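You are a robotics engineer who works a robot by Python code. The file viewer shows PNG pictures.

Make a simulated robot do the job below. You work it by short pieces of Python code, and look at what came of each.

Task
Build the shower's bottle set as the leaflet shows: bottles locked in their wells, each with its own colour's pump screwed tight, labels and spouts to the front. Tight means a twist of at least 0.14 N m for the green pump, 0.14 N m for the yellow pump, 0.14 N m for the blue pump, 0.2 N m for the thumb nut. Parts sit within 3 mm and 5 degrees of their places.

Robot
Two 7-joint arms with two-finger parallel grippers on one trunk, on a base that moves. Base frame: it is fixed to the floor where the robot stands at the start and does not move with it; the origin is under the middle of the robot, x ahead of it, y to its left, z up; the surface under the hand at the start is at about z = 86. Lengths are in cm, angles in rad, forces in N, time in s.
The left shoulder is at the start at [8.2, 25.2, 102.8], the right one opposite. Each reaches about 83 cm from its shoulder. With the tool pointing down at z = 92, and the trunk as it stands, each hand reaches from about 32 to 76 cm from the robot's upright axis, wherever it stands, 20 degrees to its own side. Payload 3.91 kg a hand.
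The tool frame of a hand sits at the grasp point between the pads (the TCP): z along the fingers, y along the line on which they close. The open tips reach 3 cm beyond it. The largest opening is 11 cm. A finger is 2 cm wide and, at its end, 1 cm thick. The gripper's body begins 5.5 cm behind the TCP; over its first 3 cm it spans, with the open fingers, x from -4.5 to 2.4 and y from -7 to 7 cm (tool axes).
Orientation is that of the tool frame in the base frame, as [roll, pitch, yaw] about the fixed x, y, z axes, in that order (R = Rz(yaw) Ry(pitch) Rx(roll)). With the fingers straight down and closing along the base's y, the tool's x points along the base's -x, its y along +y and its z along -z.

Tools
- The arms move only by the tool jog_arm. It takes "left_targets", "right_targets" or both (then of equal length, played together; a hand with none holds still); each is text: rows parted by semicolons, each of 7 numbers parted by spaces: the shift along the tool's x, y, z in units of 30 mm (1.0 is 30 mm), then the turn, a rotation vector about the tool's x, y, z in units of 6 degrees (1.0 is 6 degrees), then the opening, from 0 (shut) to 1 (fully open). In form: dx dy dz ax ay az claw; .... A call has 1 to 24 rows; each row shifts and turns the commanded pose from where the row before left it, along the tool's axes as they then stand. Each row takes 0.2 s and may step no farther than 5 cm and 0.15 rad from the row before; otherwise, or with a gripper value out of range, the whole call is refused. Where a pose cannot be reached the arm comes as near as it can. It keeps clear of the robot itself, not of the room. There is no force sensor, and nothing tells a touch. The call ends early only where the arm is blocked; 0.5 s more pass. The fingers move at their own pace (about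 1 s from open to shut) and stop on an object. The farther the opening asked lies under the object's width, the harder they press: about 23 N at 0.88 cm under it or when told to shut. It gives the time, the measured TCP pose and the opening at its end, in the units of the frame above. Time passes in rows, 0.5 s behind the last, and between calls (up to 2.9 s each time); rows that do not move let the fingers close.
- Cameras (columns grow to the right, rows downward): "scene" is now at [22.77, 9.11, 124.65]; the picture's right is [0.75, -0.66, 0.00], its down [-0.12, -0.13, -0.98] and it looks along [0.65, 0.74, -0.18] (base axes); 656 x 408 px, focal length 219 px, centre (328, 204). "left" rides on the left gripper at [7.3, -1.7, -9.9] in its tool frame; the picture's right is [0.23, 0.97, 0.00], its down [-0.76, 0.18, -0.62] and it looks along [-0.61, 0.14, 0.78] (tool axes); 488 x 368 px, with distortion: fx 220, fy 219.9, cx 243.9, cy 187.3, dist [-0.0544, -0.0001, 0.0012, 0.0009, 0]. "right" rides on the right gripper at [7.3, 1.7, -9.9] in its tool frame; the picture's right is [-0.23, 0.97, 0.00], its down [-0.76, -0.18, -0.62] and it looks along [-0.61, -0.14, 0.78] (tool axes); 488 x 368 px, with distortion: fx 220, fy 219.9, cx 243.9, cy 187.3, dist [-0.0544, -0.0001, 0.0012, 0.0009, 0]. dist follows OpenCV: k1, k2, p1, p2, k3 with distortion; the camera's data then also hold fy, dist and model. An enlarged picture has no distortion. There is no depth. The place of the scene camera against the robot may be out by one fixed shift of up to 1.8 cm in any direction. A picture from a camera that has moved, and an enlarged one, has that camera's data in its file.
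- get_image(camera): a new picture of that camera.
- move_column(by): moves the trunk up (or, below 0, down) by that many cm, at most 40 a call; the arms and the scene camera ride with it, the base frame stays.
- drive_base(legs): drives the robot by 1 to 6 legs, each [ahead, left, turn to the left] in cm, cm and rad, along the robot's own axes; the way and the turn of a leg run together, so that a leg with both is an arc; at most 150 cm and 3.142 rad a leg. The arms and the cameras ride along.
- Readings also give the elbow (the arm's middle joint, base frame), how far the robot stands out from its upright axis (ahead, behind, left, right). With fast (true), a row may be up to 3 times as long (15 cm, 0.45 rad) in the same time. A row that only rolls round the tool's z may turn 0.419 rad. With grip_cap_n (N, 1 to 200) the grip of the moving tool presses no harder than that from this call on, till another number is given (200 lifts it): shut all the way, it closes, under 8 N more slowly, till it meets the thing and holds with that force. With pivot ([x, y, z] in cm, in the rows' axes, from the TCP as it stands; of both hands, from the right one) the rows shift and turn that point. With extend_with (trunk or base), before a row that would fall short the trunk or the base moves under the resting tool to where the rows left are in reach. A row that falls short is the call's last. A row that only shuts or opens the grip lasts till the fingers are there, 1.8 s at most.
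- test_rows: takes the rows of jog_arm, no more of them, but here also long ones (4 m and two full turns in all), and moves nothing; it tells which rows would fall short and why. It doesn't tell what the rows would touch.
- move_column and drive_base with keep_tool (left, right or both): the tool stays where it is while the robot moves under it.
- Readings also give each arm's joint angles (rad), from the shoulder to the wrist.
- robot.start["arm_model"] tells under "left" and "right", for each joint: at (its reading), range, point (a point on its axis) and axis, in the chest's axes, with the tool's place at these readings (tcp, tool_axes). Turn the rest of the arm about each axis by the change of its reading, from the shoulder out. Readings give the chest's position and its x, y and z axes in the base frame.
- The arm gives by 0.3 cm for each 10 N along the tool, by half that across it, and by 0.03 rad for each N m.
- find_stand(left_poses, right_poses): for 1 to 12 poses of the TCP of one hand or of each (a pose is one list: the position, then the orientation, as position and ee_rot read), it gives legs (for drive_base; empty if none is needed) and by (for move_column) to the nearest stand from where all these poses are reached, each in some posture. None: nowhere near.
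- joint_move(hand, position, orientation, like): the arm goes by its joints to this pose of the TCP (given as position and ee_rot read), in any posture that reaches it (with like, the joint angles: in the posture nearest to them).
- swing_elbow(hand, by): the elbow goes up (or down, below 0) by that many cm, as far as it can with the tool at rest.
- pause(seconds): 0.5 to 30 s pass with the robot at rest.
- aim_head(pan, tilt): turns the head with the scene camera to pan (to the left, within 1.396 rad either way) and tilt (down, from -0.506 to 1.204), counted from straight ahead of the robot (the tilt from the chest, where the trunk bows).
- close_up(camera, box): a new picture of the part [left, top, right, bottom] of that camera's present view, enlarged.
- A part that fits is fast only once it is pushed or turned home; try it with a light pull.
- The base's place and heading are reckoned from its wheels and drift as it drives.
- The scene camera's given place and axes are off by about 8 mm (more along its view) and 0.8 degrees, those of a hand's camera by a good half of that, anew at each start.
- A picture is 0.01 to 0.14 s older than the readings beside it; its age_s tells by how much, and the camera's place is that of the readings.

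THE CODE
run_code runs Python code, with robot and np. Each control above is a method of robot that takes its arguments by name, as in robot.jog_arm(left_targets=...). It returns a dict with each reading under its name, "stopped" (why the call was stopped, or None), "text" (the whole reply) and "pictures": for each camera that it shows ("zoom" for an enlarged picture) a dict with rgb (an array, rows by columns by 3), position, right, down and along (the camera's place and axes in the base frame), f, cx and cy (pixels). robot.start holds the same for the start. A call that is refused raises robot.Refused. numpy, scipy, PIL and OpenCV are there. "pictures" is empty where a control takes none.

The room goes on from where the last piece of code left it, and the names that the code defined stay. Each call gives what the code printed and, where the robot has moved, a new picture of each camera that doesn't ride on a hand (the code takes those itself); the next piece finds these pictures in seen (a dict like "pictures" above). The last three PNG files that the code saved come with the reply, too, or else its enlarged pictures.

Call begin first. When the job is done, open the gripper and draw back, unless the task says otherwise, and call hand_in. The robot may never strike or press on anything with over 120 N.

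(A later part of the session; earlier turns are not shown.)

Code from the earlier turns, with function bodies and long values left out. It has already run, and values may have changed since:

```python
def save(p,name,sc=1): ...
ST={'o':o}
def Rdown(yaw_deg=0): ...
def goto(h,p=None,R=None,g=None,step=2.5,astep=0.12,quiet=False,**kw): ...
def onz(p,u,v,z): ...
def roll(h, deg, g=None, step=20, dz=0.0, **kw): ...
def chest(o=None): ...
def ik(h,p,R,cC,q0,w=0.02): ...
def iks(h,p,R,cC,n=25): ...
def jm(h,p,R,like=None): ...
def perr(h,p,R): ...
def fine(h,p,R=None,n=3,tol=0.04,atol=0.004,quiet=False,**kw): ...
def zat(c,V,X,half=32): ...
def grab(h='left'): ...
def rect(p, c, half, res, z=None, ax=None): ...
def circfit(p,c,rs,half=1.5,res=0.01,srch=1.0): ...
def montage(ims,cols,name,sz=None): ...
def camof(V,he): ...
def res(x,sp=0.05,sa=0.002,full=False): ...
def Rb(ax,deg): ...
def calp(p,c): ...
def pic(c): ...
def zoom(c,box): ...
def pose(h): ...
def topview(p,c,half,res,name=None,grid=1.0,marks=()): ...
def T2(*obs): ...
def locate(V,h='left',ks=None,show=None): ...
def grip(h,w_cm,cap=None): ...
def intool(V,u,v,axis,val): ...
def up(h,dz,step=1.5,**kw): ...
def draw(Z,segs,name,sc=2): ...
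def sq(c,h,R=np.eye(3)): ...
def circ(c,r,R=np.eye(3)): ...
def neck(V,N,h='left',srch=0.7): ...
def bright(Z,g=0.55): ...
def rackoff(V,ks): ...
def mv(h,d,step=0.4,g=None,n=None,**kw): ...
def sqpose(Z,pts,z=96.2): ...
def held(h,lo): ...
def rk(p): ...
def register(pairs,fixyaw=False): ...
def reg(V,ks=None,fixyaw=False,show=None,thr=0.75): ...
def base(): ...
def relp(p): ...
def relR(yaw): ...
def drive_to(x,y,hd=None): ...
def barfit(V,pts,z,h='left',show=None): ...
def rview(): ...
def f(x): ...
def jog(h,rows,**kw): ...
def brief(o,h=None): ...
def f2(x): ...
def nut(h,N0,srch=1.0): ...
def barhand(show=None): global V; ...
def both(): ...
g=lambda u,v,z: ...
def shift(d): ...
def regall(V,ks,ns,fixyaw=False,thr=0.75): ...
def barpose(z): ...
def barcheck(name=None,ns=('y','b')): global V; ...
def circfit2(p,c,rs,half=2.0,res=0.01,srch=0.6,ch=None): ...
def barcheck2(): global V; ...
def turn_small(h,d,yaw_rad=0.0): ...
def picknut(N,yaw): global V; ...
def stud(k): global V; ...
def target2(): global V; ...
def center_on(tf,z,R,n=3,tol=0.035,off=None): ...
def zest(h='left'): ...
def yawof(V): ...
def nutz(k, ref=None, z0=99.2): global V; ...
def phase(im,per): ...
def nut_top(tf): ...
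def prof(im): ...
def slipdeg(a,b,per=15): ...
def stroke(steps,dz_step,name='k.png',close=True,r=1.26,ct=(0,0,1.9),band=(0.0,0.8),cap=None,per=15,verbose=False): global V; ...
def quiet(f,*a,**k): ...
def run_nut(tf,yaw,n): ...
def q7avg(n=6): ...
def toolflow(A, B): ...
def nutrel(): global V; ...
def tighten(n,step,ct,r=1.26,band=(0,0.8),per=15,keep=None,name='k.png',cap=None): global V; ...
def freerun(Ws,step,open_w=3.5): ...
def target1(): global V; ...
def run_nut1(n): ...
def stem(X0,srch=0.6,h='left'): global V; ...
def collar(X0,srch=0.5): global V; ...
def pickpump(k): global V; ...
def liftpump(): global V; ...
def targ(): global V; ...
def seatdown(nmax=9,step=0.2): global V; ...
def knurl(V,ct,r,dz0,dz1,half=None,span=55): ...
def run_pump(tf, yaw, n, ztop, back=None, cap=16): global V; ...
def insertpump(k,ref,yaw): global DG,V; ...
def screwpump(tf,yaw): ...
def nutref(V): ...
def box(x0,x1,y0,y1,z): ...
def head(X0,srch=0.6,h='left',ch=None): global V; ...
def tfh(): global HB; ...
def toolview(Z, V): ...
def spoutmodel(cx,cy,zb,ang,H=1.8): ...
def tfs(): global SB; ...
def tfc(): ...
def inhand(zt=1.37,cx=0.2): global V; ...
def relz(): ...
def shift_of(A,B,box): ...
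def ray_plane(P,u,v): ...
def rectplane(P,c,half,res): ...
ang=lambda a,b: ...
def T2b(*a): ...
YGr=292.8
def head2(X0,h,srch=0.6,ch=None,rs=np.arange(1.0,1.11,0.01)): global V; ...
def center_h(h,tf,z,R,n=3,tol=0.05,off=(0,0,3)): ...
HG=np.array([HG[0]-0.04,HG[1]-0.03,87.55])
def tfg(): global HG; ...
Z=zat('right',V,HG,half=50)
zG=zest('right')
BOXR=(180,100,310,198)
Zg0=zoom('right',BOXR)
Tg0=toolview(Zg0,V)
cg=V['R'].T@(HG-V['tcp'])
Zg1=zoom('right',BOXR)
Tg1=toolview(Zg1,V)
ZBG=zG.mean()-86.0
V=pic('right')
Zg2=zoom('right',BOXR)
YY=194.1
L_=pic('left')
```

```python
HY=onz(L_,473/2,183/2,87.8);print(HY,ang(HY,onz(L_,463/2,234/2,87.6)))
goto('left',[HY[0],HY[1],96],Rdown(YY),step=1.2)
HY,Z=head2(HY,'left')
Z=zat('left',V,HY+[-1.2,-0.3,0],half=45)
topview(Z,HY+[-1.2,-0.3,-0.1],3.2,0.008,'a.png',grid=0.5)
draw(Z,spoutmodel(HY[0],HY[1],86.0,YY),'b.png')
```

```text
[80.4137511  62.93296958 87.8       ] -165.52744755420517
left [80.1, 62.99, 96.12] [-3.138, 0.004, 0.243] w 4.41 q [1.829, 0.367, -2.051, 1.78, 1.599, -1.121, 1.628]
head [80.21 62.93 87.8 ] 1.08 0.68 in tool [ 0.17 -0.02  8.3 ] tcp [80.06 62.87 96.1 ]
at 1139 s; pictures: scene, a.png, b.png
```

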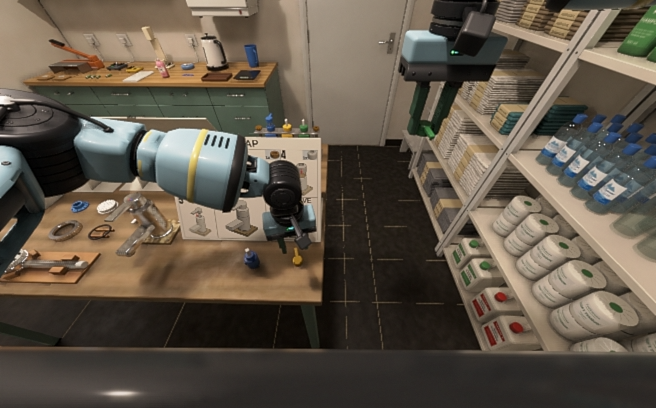

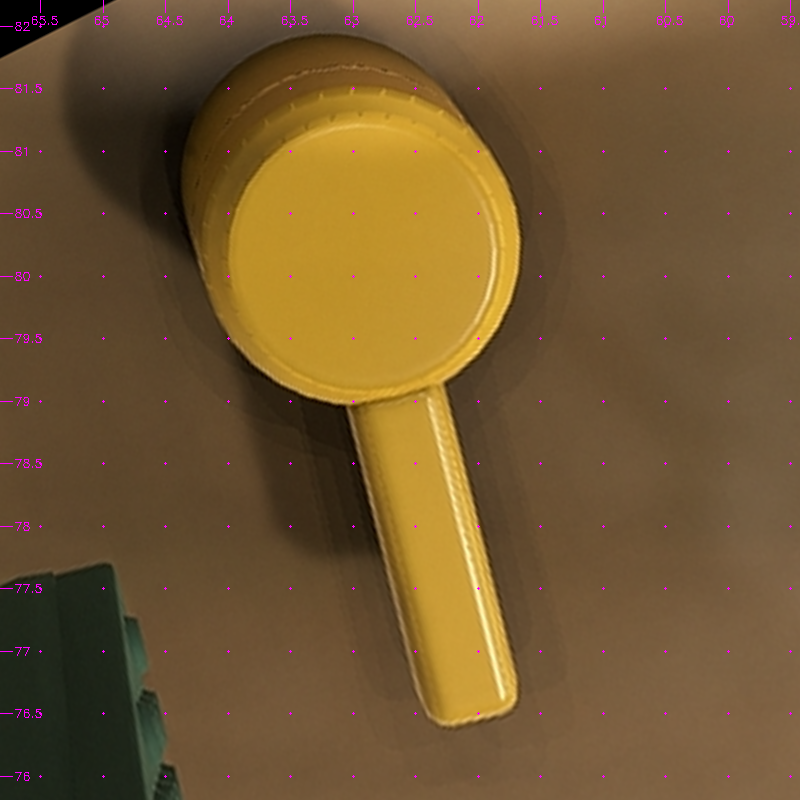

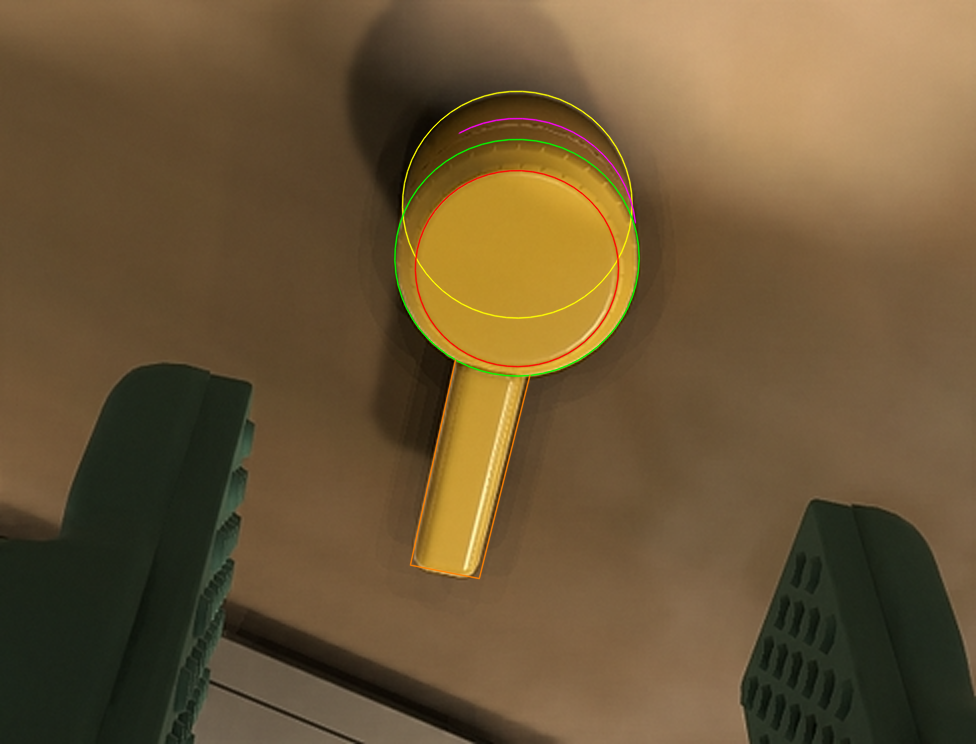

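```python
def tfy():
    global HY
    HY,Z=head2(HY,'left',srch=0.45);return HY
center_h('left',tfy,91.5,Rdown(YY),n=2,tol=0.07)
ze=zest();print(ze)
mv('left',[0,0,89.13-ze.mean()],step=0.5);print(zest())
tfy()
grip('left',3.3)
grip('left',0,cap=8)
grip('left',0,cap=200)
tfy();zY=zest();print(zY)
BOXY=(175,118,315,223)
Zy0=zoom('left',BOXY);Ty0=toolview(Zy0,V);cy_=V['R'].T@(HY-V['tcp']);print(cy_)
up('left',3,step=0.5);held('left',2.2)
V=pic('left');Zy1=zoom('left',BOXY);Ty1=toolview(Zy1,V)
ZBY=zY.mean()-86.0
draw(Ty0,spoutmodel(cy_[0],-cy_[1],-ZBY,180),'a.png');draw(Ty1,spoutmodel(cy_[0],-cy_[1],-ZBY,180),'b.png');print(ST['o']['left_grip_width'])
```

```text
head [80.2  62.92 87.8 ] 1.08 0.68 in tool [ 0.16 -0.01  8.3 ] tcp [80.06 62.87 96.1 ]
  err [0.145 0.055] tcp z 96.1 tilt [0.0004 0.0012 0.    ]
head [80.19 63.06 87.8 ] 1.06 0.73 in tool [-0.1  -0.19  3.67] tcp [80.33 62.89 91.47]
  err [-0.14  0.16] tcp z 91.47 tilt [0.0013 0.002  0.0002]
head [80.16 63.01 87.8 ] 1.07 0.74 in tool [-0.04  0.01  3.88] tcp [80.17 63.02 91.68]
  err [-0.03  -0.021] tcp z 91.68 tilt [ 0.0036 -0.0063 -0.0006]
[91.75 91.68 91.51]
[89.04 88.97 89.02]
head [80.43 62.92 87.8 ] 1.07 0.74 in tool [-0.03  0.09  1.17] tcp [80.42 63.01 88.97]
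width 3.3 None
width 2.56 None
width 2.48 None
head [80.37 63.01 87.8 ] 1.08 0.61 in tool [-0.06 -0.02  1.16] tcp [80.42 63.   88.96]
[89.03 88.96 89.02]
[-0.05565292 -0.02390264  1.16271605]
2.48
at 1146 s; pictures: scene, a.png, b.png
```

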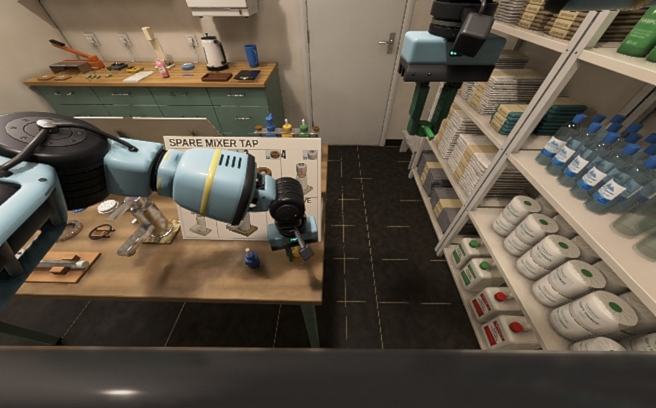

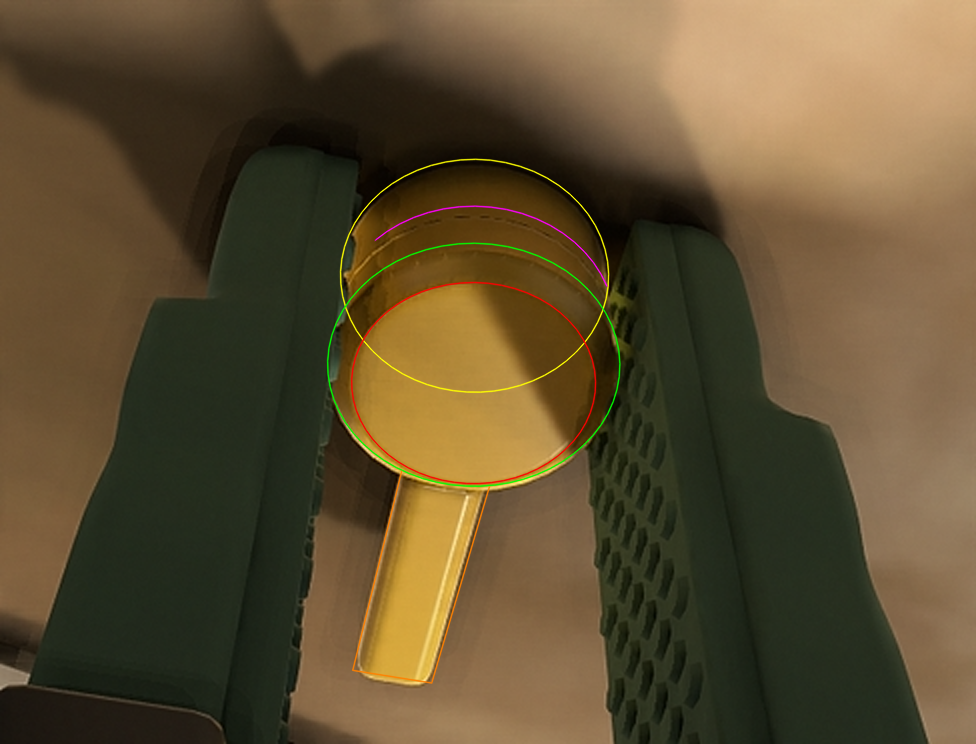

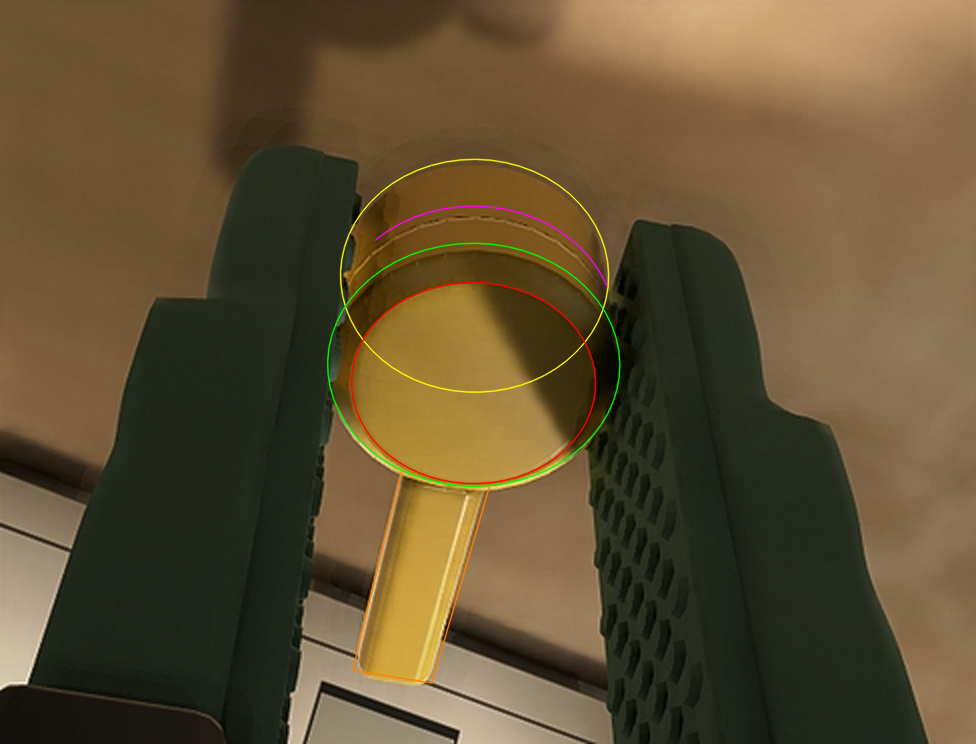

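```python
def both(): held('left',2.2);held('right',2.2)
up('left',12,step=1.5);both()
goto('left',[82,60,122],Rdown(YY),step=2);both()
goto('left',relp([44,16,127]),relR(0),step=2);both()
s=pic('scene');save(s,'s1.png',2)
drive_to(121,78,180);both()
drive_to(121,78,-90);both()
drive_to(121,99);both()
s=pic('scene');save(s,'s2.png',2)
```

```text
left [82.21, 60.15, 122.13] [-3.138, 0.003, 0.245] w 2.48 q [2.234, 0.518, -1.766, 1.84, 2.037, -1.529, 1.513]
left [76.72, 55.02, 127.09] [3.139, -0.004, -0.015] w 2.48 q [2.225, 0.56, -1.71, 1.59, 2.021, -1.714, 1.019]
base [121.3    77.92    3.135] w 2.48 2.48
base [121.12   77.94   -1.609] w 2.48 2.48
base [120.49   98.84   -1.606] w 2.48 2.48
at 1162 s; pictures: scene, s1.png, s2.png
```

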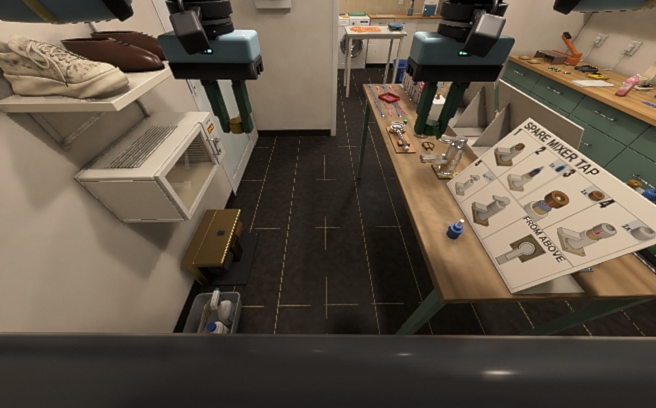

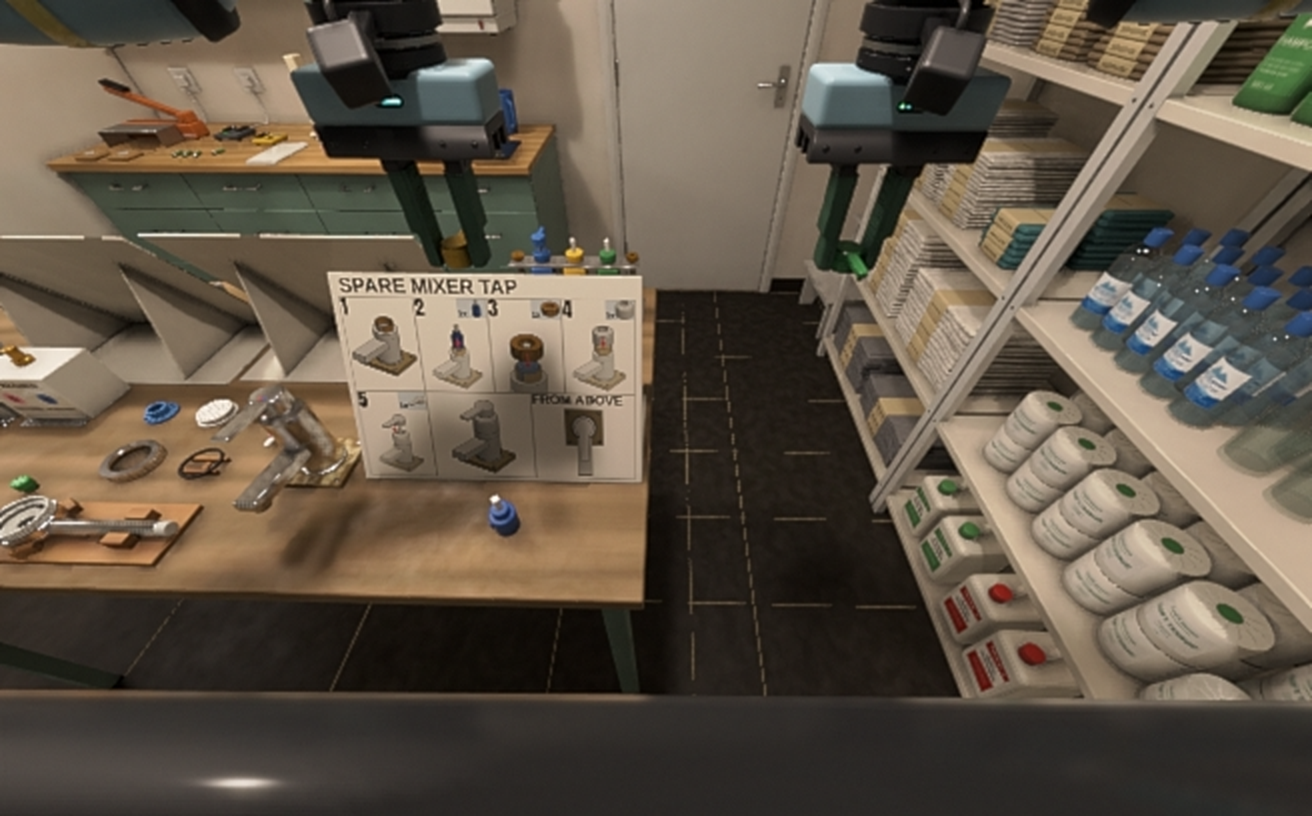

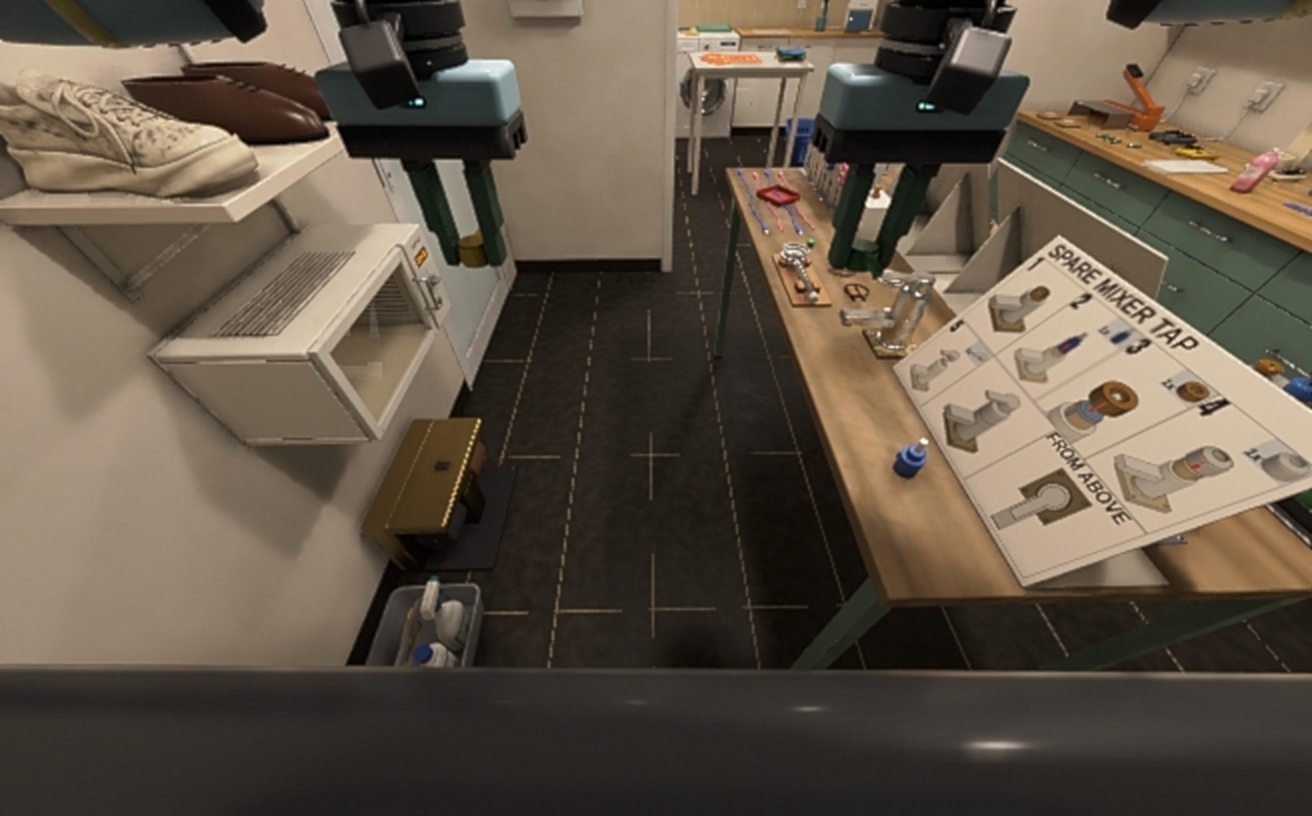

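```python
print('table corner',onz(s,888/2,598/2,86))
drive_to(120,101,-90);both()
drive_to(50,102,-90);both()
drive_to(-20,102,-90);both()
drive_to(-20,84,0);both()
drive_to(-17,52,0);both()
s=pic('scene');save(s,'s2.png',2)
```

```text
table corner [89.95868106 67.255068   86.        ]
base [119.75 100.84  -1.57] w 2.48 2.48
base [ 50.9   102.63   -1.571] w 2.48 2.48
base [-16.65  100.84   -1.569] w 2.48 2.48
base [-1.963e+01  8.506e+01  7.000e-03] w 2.48 2.48
base [-1.778e+01  5.144e+01  8.000e-03] w 2.48 2.48
at 1188 s; pictures: scene, s2.png
```

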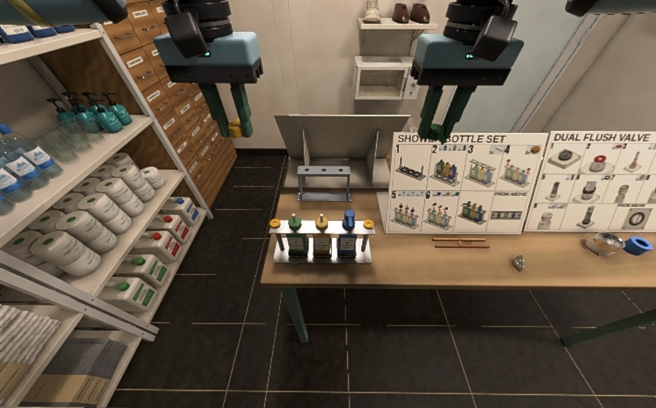

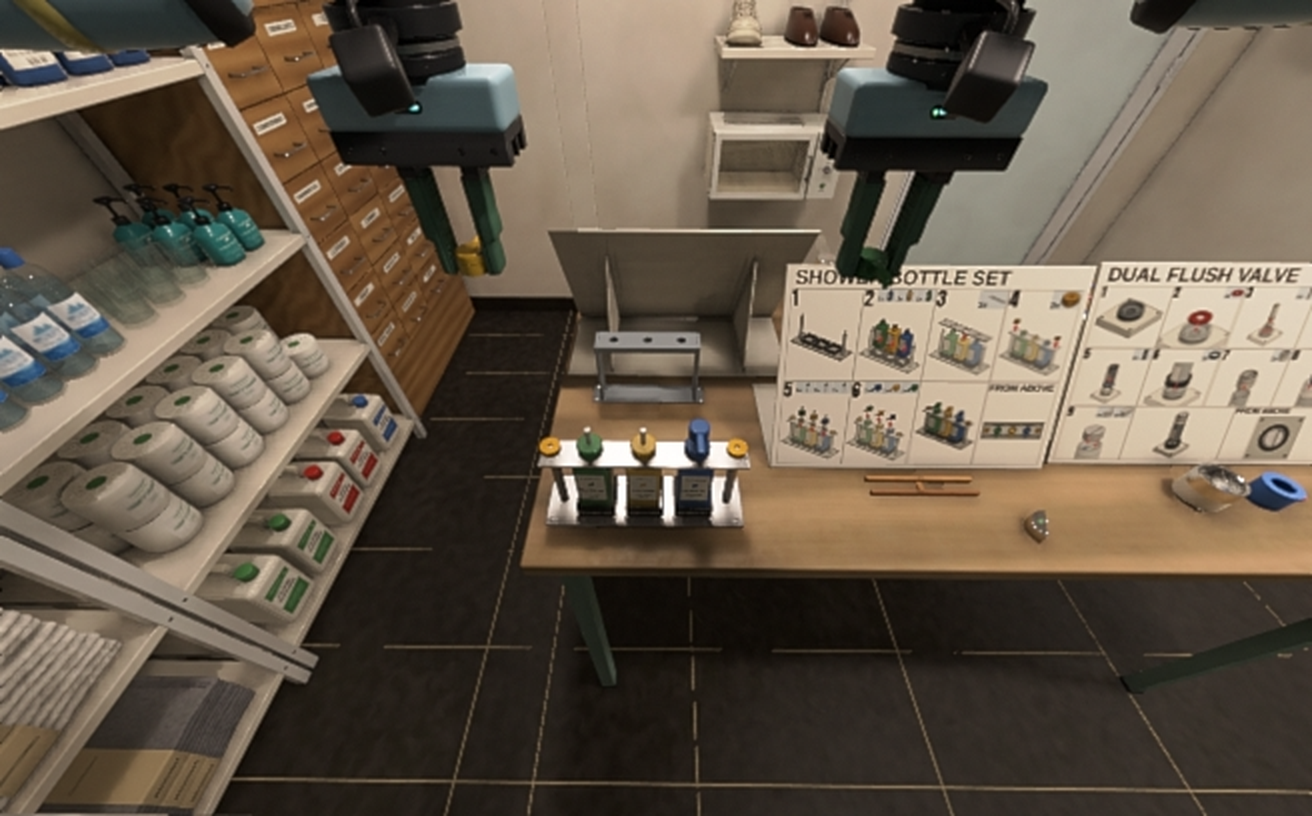

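```python
print('scene est nuts',onz(s,549/2,446/2,99),onz(s,737/2,447/2,99))
drive_to(-12.5,37,0);both()
goto('left',[27.5,53.7,120],Rdown(0),step=2);both()
V=pic('left');save(V,'l0.png',2);Va=V
o=roll('left',180,step=10);both();brief(o,'left')
V=pic('left');save(V,'l.png',2);Vb=V
```

```text
scene est nuts [28.90757578 65.37980377 99.        ] [28.88056669 41.4046861  99.        ]
base [-1.246e+01  3.668e+01  6.000e-03] w 2.48 2.48
left [27.52, 53.41, 119.87] [3.138, -0.002, 3.138] w 2.48 q [2.157, 0.672, -1.759, 1.88, 1.944, -1.569, 1.164]
left [27.67, 53.4, 119.97] [-3.139, 0.003, -0.004] w 2.48 q [1.923, 0.679, -1.456, 1.876, 1.819, -1.761, -1.92]
at 1195 s; pictures: scene, l0.png, l.png
```

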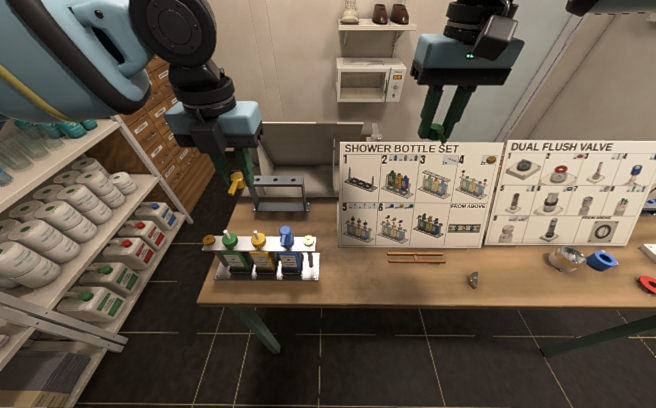

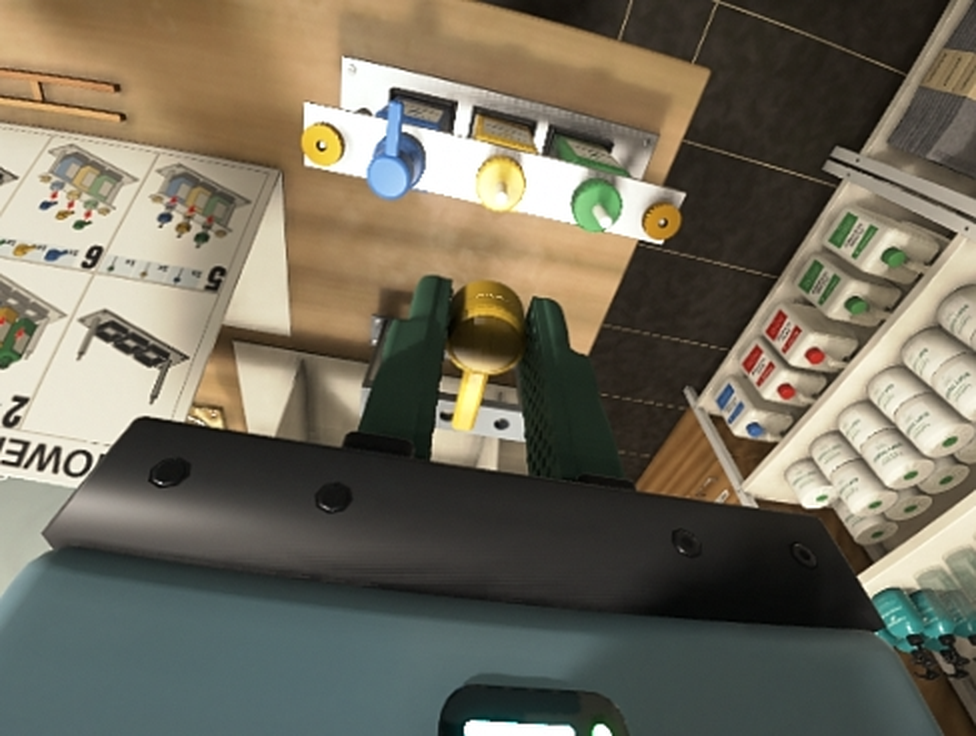

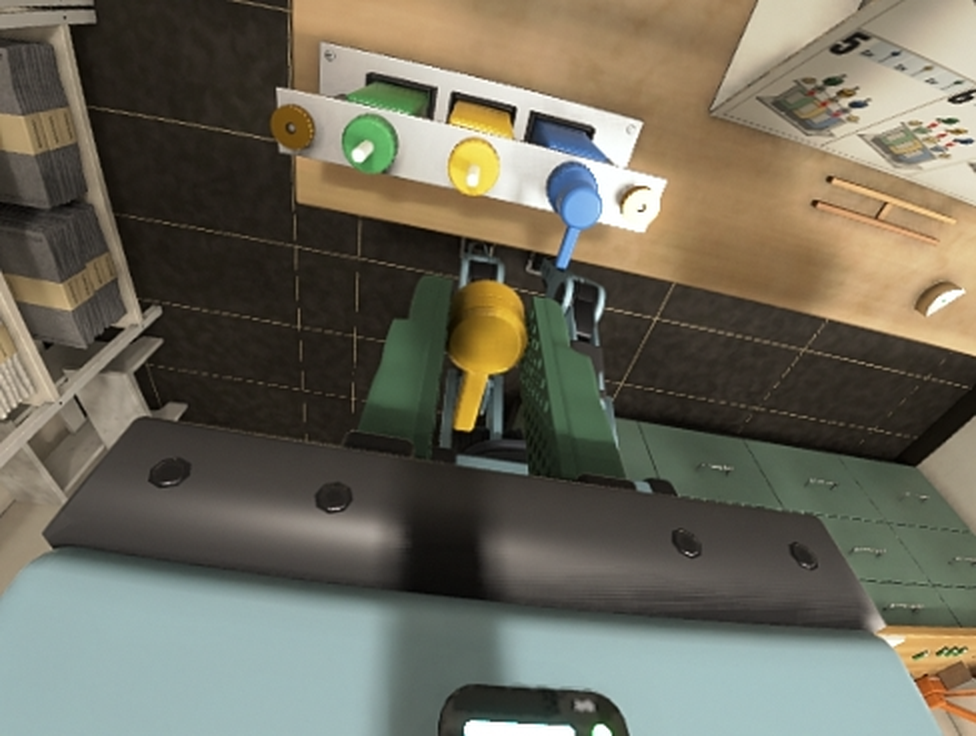

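```python
NR=T2((Va,321.5,144.5),(Vb,641,206));NL=T2((Va,663,222),(Vb,290,128));print(NR,NL)
print('ystem',T2((Va,503,191),(Vb,472,180)),'gstem',T2((Va,607,221),(Vb,357,158)))
dN=NL[0]-NR[0];RY=np.degrees(np.arctan2(-dN[0],dN[1]));print('rack yaw',RY)
SY=(NL[0]+NR[0])/2;SY[2]=102.1;print(SY)
YPY=180+RY
goto('left',[SY[0]-0.1,SY[1],111],Rdown(YPY),step=1.2);both()
V=pic('left');Zy2=zoom('left',BOXY);draw(toolview(Zy2,V),spoutmodel(-0.10,0.02,-ZBY,180),'b.png')
SY=stem(SY,srch=0.7);Z=zat('left',V,SY,half=32);draw(Z,[(circ(SY,0.38),(255,0,0)),(circ([SY[0],SY[1],99.6],1.47),(0,255,0)),(circ([SY[0],SY[1],99.6],0.39),(0,255,0))],'a.png')
```

```text
(array([27.94, 42.47, 98.27]), [0.04, 0.04]) (array([27.82, 66.48, 98.5 ]), [0.03, 0.03])
ystem (array([ 27.68,  54.5 , 100.91]), [0.0, 0.0]) gstem (array([ 27.75,  61.34, 101.87]), [0.03, 0.03])
rack yaw 0.28635719676655846
[ 27.88   54.475 102.1  ]
left [27.67, 54.55, 110.97] [3.134, 0.002, 0.008] w 2.48 q [1.77, 0.742, -1.541, 1.958, 1.658, -1.62, -1.918]
stem [ 27.92  54.37 102.1 ] 0.37 0.93 in tool [0.21 0.03 8.89] tcp [ 27.72  54.47 110.99]
at 1197 s; pictures: scene, b.png, a.png
```

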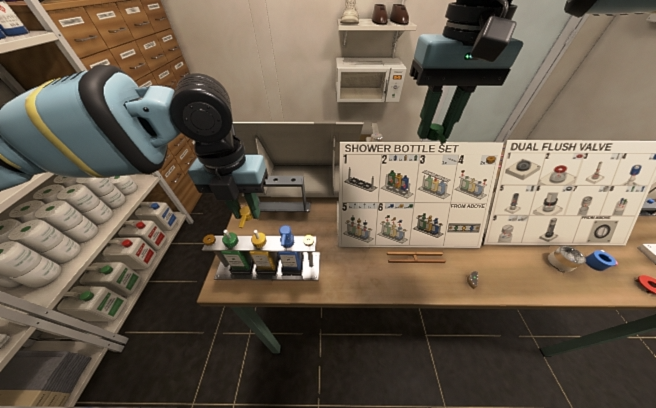

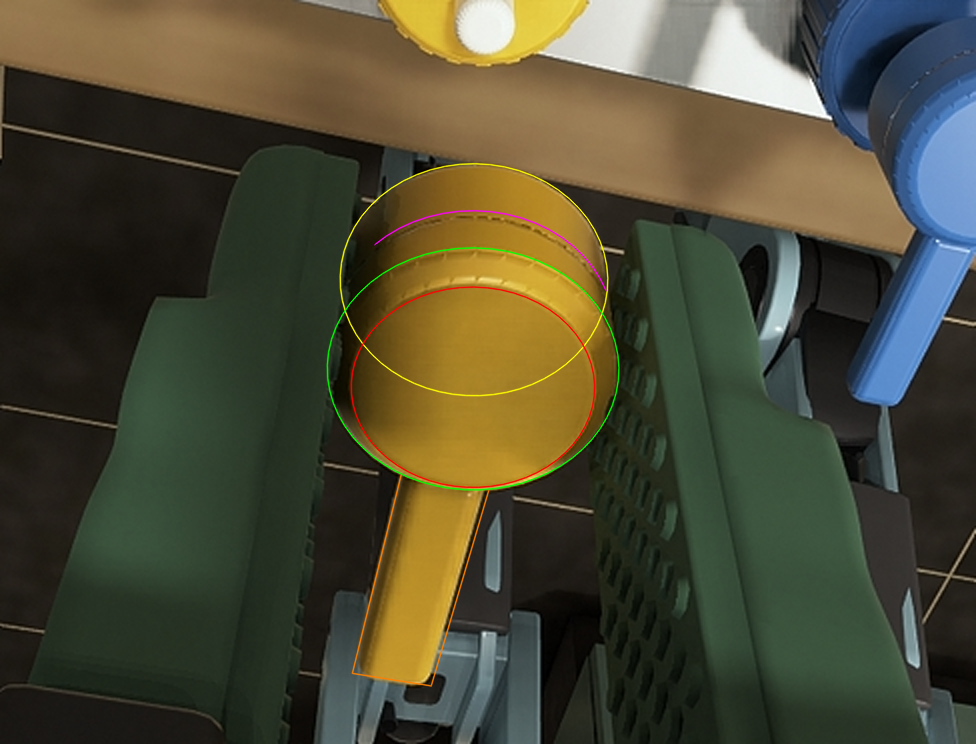

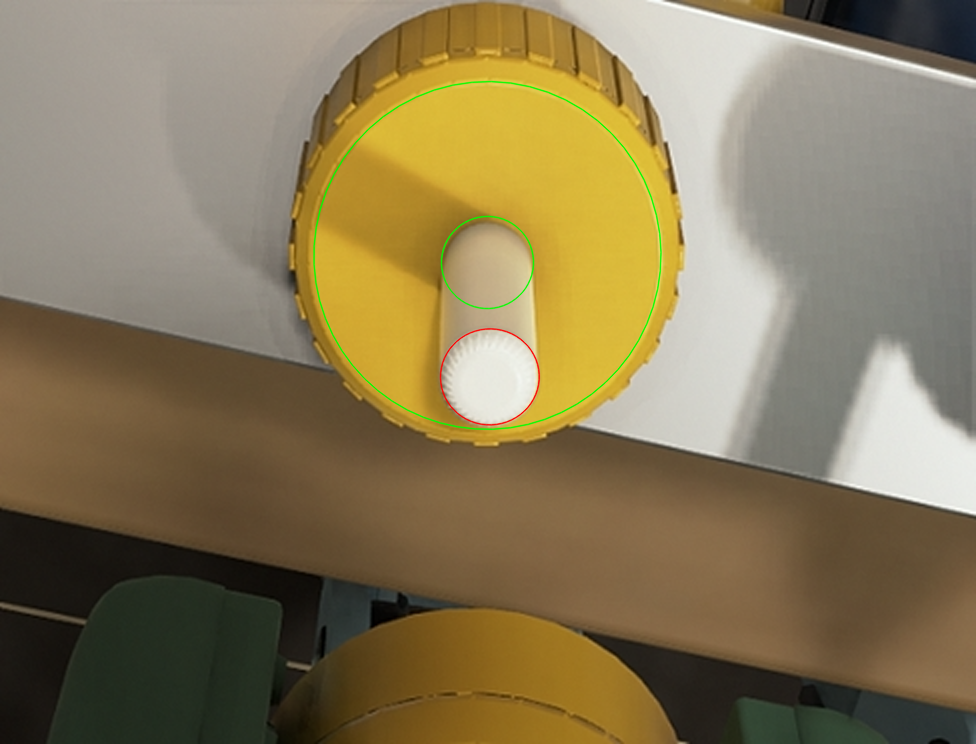

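```python
SOFFY=np.array([-0.11,-0.02,3.0])
def tfsy():
    global SY
    SY=stem(SY,srch=0.5);return SY
center_h('left',tfsy,109.3,Rdown(YPY),n=2,tol=0.06,off=SOFFY)
CY=collar(np.array([SY[0],SY[1],99.6]),srch=0.3);dCY=SY-CY;print(dCY)
def greenstem(X0,srch=0.5,h='left'):
    Z=zat(h,V,X0,half=32);X,r,sc,im=circfit2(Z,X0,np.arange(0.34,0.41,0.01),half=1.3,srch=srch);print('gstem',X.round(2),round(r,2),round(sc,2));return X
GS=greenstem(SY+[-0.03,6.8,0]);dGY=SY-GS
mv('left',[0,0,105.9-V['tcp'][2]],step=0.6)
def tfcy():
    C_=collar(CY,srch=0.35);G_=greenstem(GS);a=C_+dCY;b=G_+dGY;print('   by collar',a.round(2),'by green stem',b.round(2));return (a+b)/2
e=center_h('left',tfcy,106.0,Rdown(YPY),n=0,off=SOFFY);print(zest())
Z=zat('left',V,SY,half=55);save(Z,'a.png',2)
S_=pic('scene');Z=zat('scene',S_,SY+[1.0,-1,0],half=34);save(Z,'s.png',2)
```

```text
stem [ 27.92  54.38 102.1 ] 0.37 0.92 in tool [0.22 0.03 8.89] tcp [ 27.72  54.47 110.99]
  err [ 0.314 -0.091] tcp z 110.99 tilt [-0.0078  0.0024  0.0049]
stem [ 27.72  54.46 102.1 ] 0.37 0.89 in tool [-0.13 -0.01  7.33] tcp [ 27.79  54.43 109.43]
  err [0.01  0.004] tcp z 109.43 tilt [ 0.0024 -0.0072 -0.0043]
collar [27.71 54.49 99.6 ] 1.51 0.74 in tool [-0.15 -0.03  9.83]
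[ 0.005 -0.025  2.5  ]
gstem [ 27.69  61.3  102.1 ] 0.38 0.95
collar [27.98 54.58 99.6 ] 1.47 0.4 in tool [-0.04 -0.03  6.25]
gstem [ 27.99  61.33 102.1 ] 0.38 0.91
   by collar [ 27.98  54.56 102.1 ] by green stem [ 28.01  54.5  102.1 ]
  err [ 0.118 -0.046] tcp z 105.86 tilt [ 0.0007 -0.0074 -0.004 ]
[105.98 105.86 105.81]
at 1199 s; pictures: scene, a.png, s.png
```

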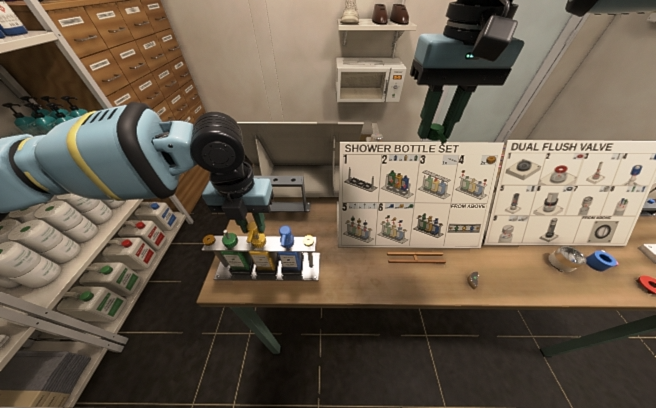

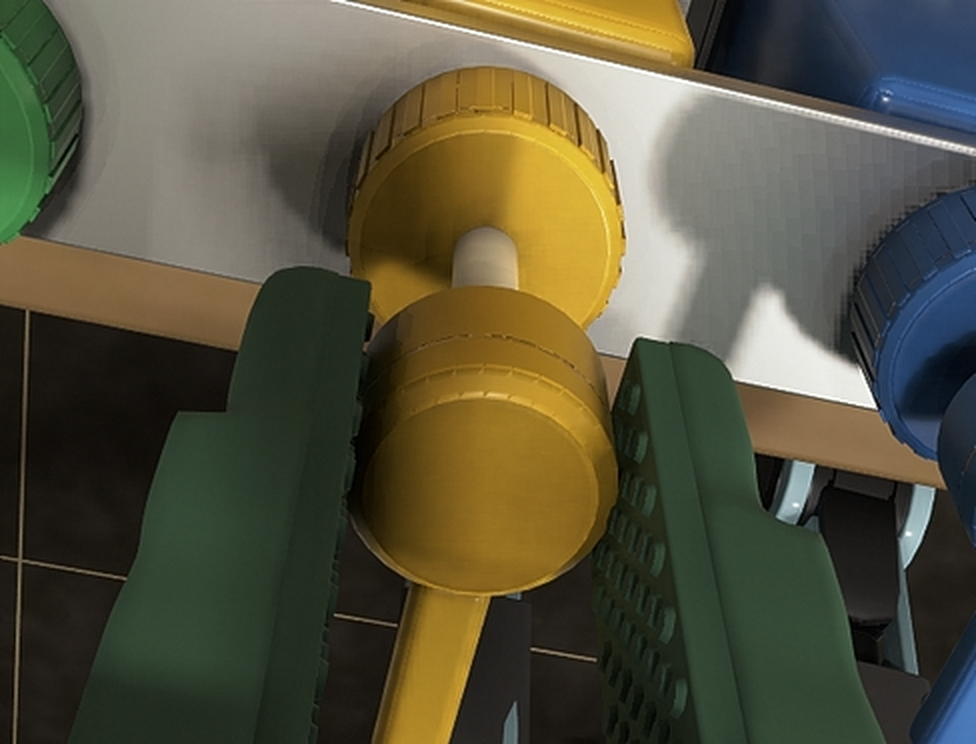

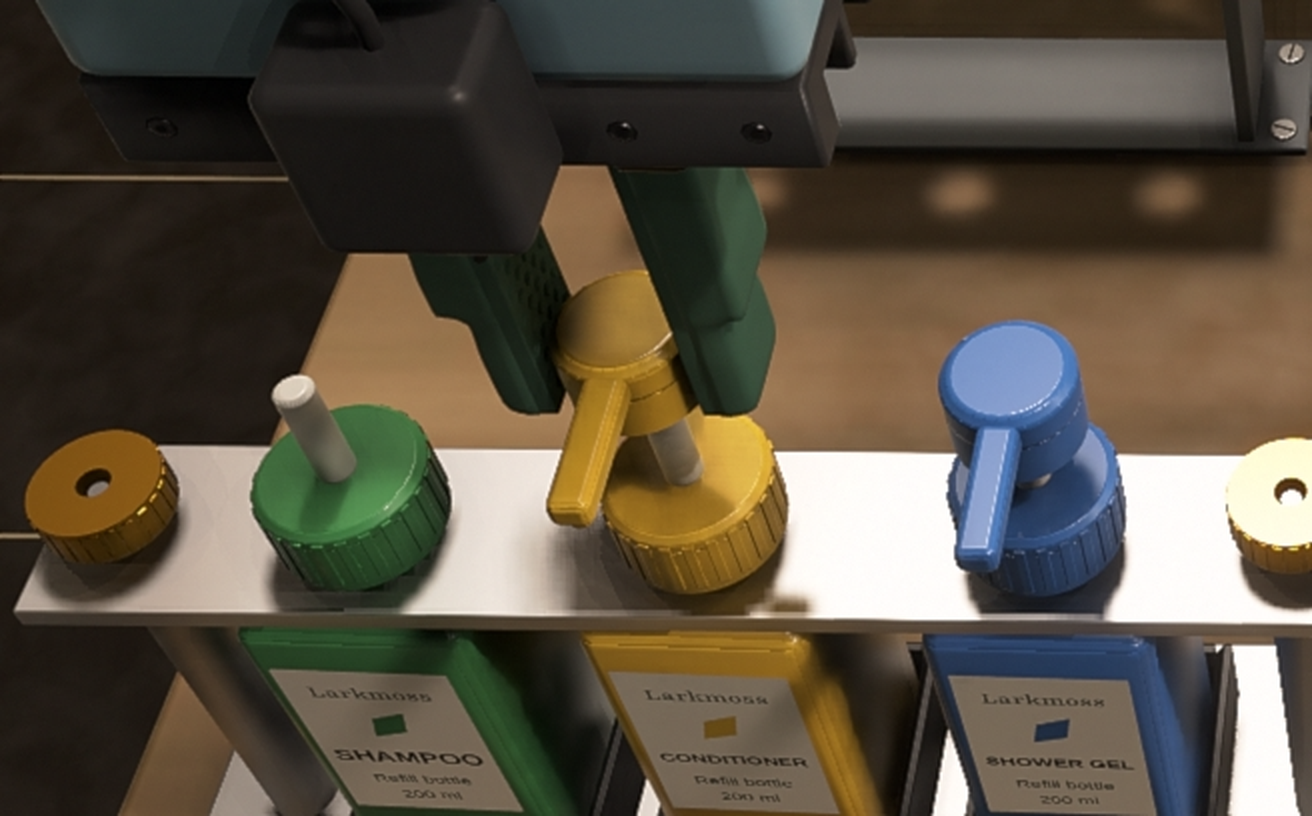

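```python
def inhand2(h,box,zt,cx,ch=None,rs=np.arange(1.04,1.14,0.01)):
    global V
    V=pic(h);Z=zoom(h,box);T_=toolview(Z,V)
    Xt,r,sc,im=circfit2(T_,np.array([cx,0,-zt]),rs,half=2.0,srch=0.5,ch=ch);return Xt[:2].round(2),round(float(r),2),round(float(sc),2),Z
BOXY2=(175,95,315,200)
z0=zest().mean();ih0=inhand2('left',BOXY2,1.2,-0.1);print('start',z0,ih0[:3]);cz=0;prev=ih0[3]
CBOXY=(200,75,290,120)
for i,dz in enumerate((0.5,0.4,0.4,0.3,0.3,0.25,0.25)):
    mv('left',[0.06 if i==0 else 0,-0.03 if i==0 else 0,-dz],step=0.2);cz+=dz
    ze=zest();ih=inhand2('left',BOXY2,1.2,-0.1);lag=ze.mean()-(z0-cz)
    print('cmd',round(z0-cz,2),'meas',ze,'lag',round(lag,2),ih[:3],ST['o']['left_grip_width'],V['tcp'][:2].round(2),shift_of(prev,ih[3],CBOXY));prev=ih[3]
    if lag>0.7 or abs(ih[0][0]-ih0[0][0])>0.06: break
save(ih[3],'a.png',2)
S_=pic('scene');Z=zat('scene',S_,SY+[1.0,-1,0],half=34);save(Z,'s.png',2)
```

```text
start 105.88333333333333 (array([-0.08,  0.02]), 1.08, 0.71)
cmd 105.38 meas [105.36 105.41 105.32] lag -0.02 (array([-0.08,  0.02]), 1.08, 0.71) 2.48 [27.95 54.43] (np.int64(1), np.int64(8), 0.96)
cmd 104.98 meas [105.11 105.13 104.97] lag 0.09 (array([-0.08,  0.02]), 1.08, 0.71) 2.48 [27.82 54.36] (np.int64(-1), np.int64(12), 0.95)
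cmd 104.58 meas [104.79 104.97 104.82] lag 0.28 (array([-0.08,  0.02]), 1.08, 0.7) 2.48 [28.03 54.44] (np.int64(0), np.int64(4), 0.96)
cmd 104.28 meas [104.7  104.67 104.6 ] lag 0.37 (array([-0.08,  0.02]), 1.08, 0.7) 2.48 [27.92 54.4 ] (np.int64(0), np.int64(3), 0.97)
cmd 103.98 meas [104.37 104.36 104.16] lag 0.31 (array([-0.08,  0.02]), 1.08, 0.7) 2.48 [28.02 54.46] (np.int64(1), np.int64(7), 0.94)
cmd 103.73 meas [104.34 104.33 104.12] lag 0.53 (array([-0.08,  0.02]), 1.08, 0.7) 2.48 [28.04 54.43] (np.int64(0), np.int64(1), 0.98)
cmd 103.48 meas [104.32 104.37 104.1 ] lag 0.78 (array([-0.08,  0.02]), 1.08, 0.7) 2.48 [28.08 54.39] (np.int64(0), np.int64(0), 0.99)
at 1205 s; pictures: scene, a.png, s.png
```

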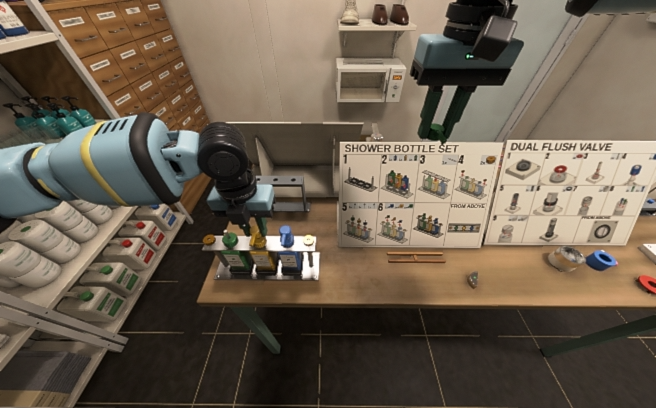

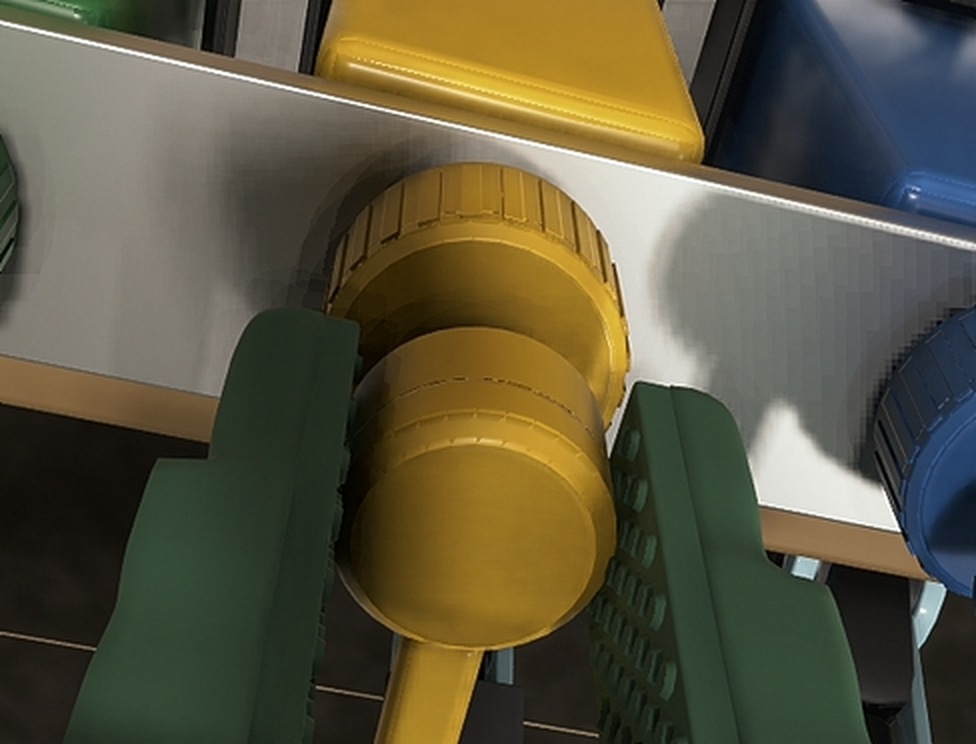

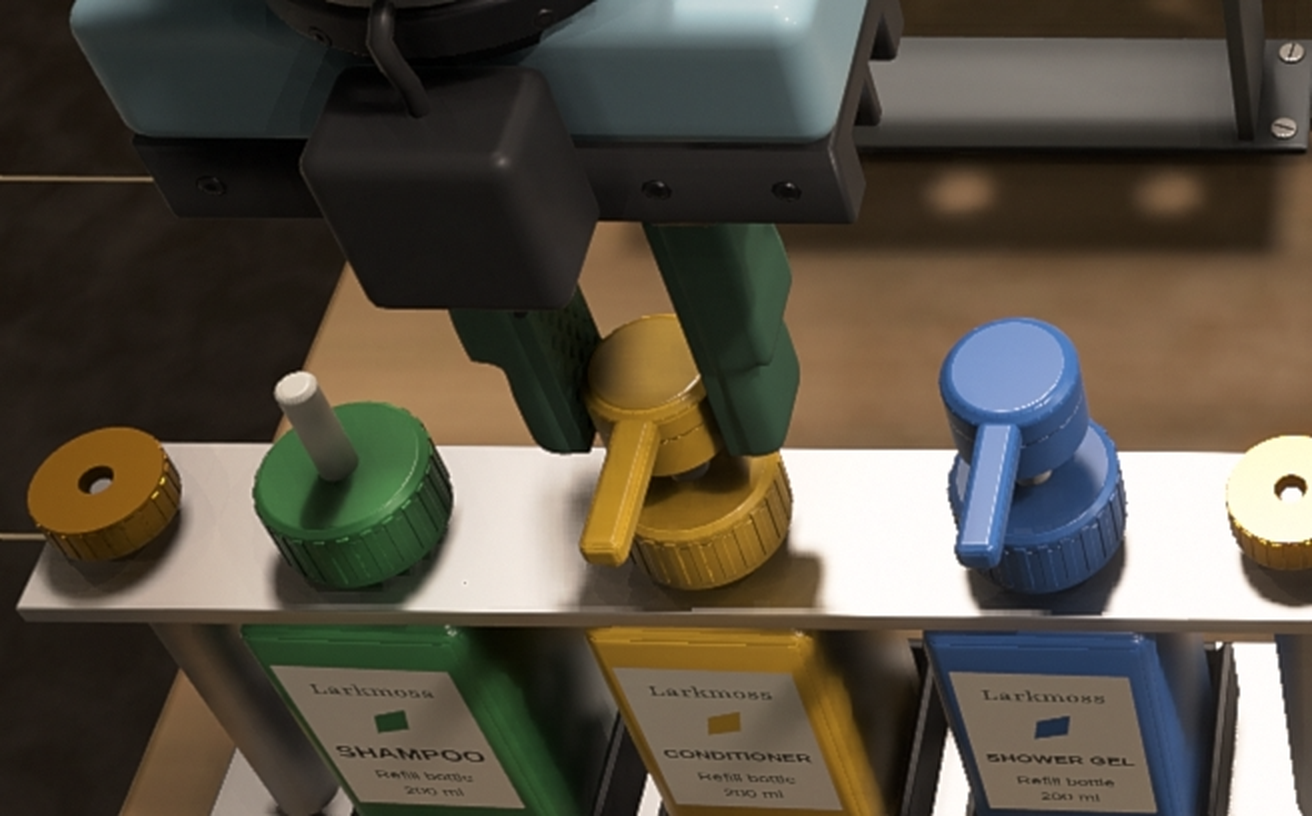

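```python
ref=prev
def stepz(h,dz,box,zt,cx,cb,ref,**kw):
    global cz
    mv(h,[0,0,dz],step=0.2);cz-=dz
    ze=zest(h);ih=inhand2(h,box,zt,cx,**kw);lag=ze.mean()-(z0-cz)
    print('cmd',round(z0-cz,2),'meas',ze,'lag',round(lag,2),ih[:3],ST['o'][h+'_grip_width'],V['tcp'][:2].round(2),[float(a) for a in shift_of(ref,ih[3],cb)]);return lag,ih
for dz in (0.78,0.17,-0.45,-0.4,0.62):
    lag,ih=stepz('left',dz,BOXY2,1.2,-0.1,CBOXY,ref)
grip('left',4.2)
up('left',8,step=1)
V=pic('left');Z=zat('left',V,SY+[-1,0,0],half=45);topview(Z,np.array([SY[0]-1.3,SY[1],102.9]),3.2,0.008,'a.png',grid=0.5)
S_=pic('scene');Z=zat('scene',S_,SY+[1.0,-1,0],half=34);save(Z,'s.png',2)
```

```text
cmd 104.26 meas [104.25 104.35 104.24] lag 0.02 (array([-0.08,  0.02]), 1.08, 0.7) 2.48 [27.97 54.39] [0.0, -1.0, 0.98]
cmd 104.43 meas [104.3  104.4  104.27] lag -0.11 (array([-0.08,  0.02]), 1.08, 0.7) 2.48 [27.99 54.41] [0.0, -1.0, 0.98]
cmd 103.98 meas [104.29 104.35 104.27] lag 0.32 (array([-0.08,  0.02]), 1.08, 0.69) 2.48 [27.93 54.32] [0.0, 0.0, 0.98]
cmd 103.58 meas [104.27 104.33 104.25] lag 0.7 (array([-0.08,  0.02]), 1.08, 0.69) 2.48 [27.94 54.32] [0.0, 0.0, 0.98]
cmd 104.2 meas [104.23 104.2  104.17] lag -0.0 (array([-0.08,  0.02]), 1.08, 0.69) 2.48 [28.   54.43] [1.0, -1.0, 0.98]
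width 4.21 None
at 1212 s; pictures: scene, a.png, s.png
```

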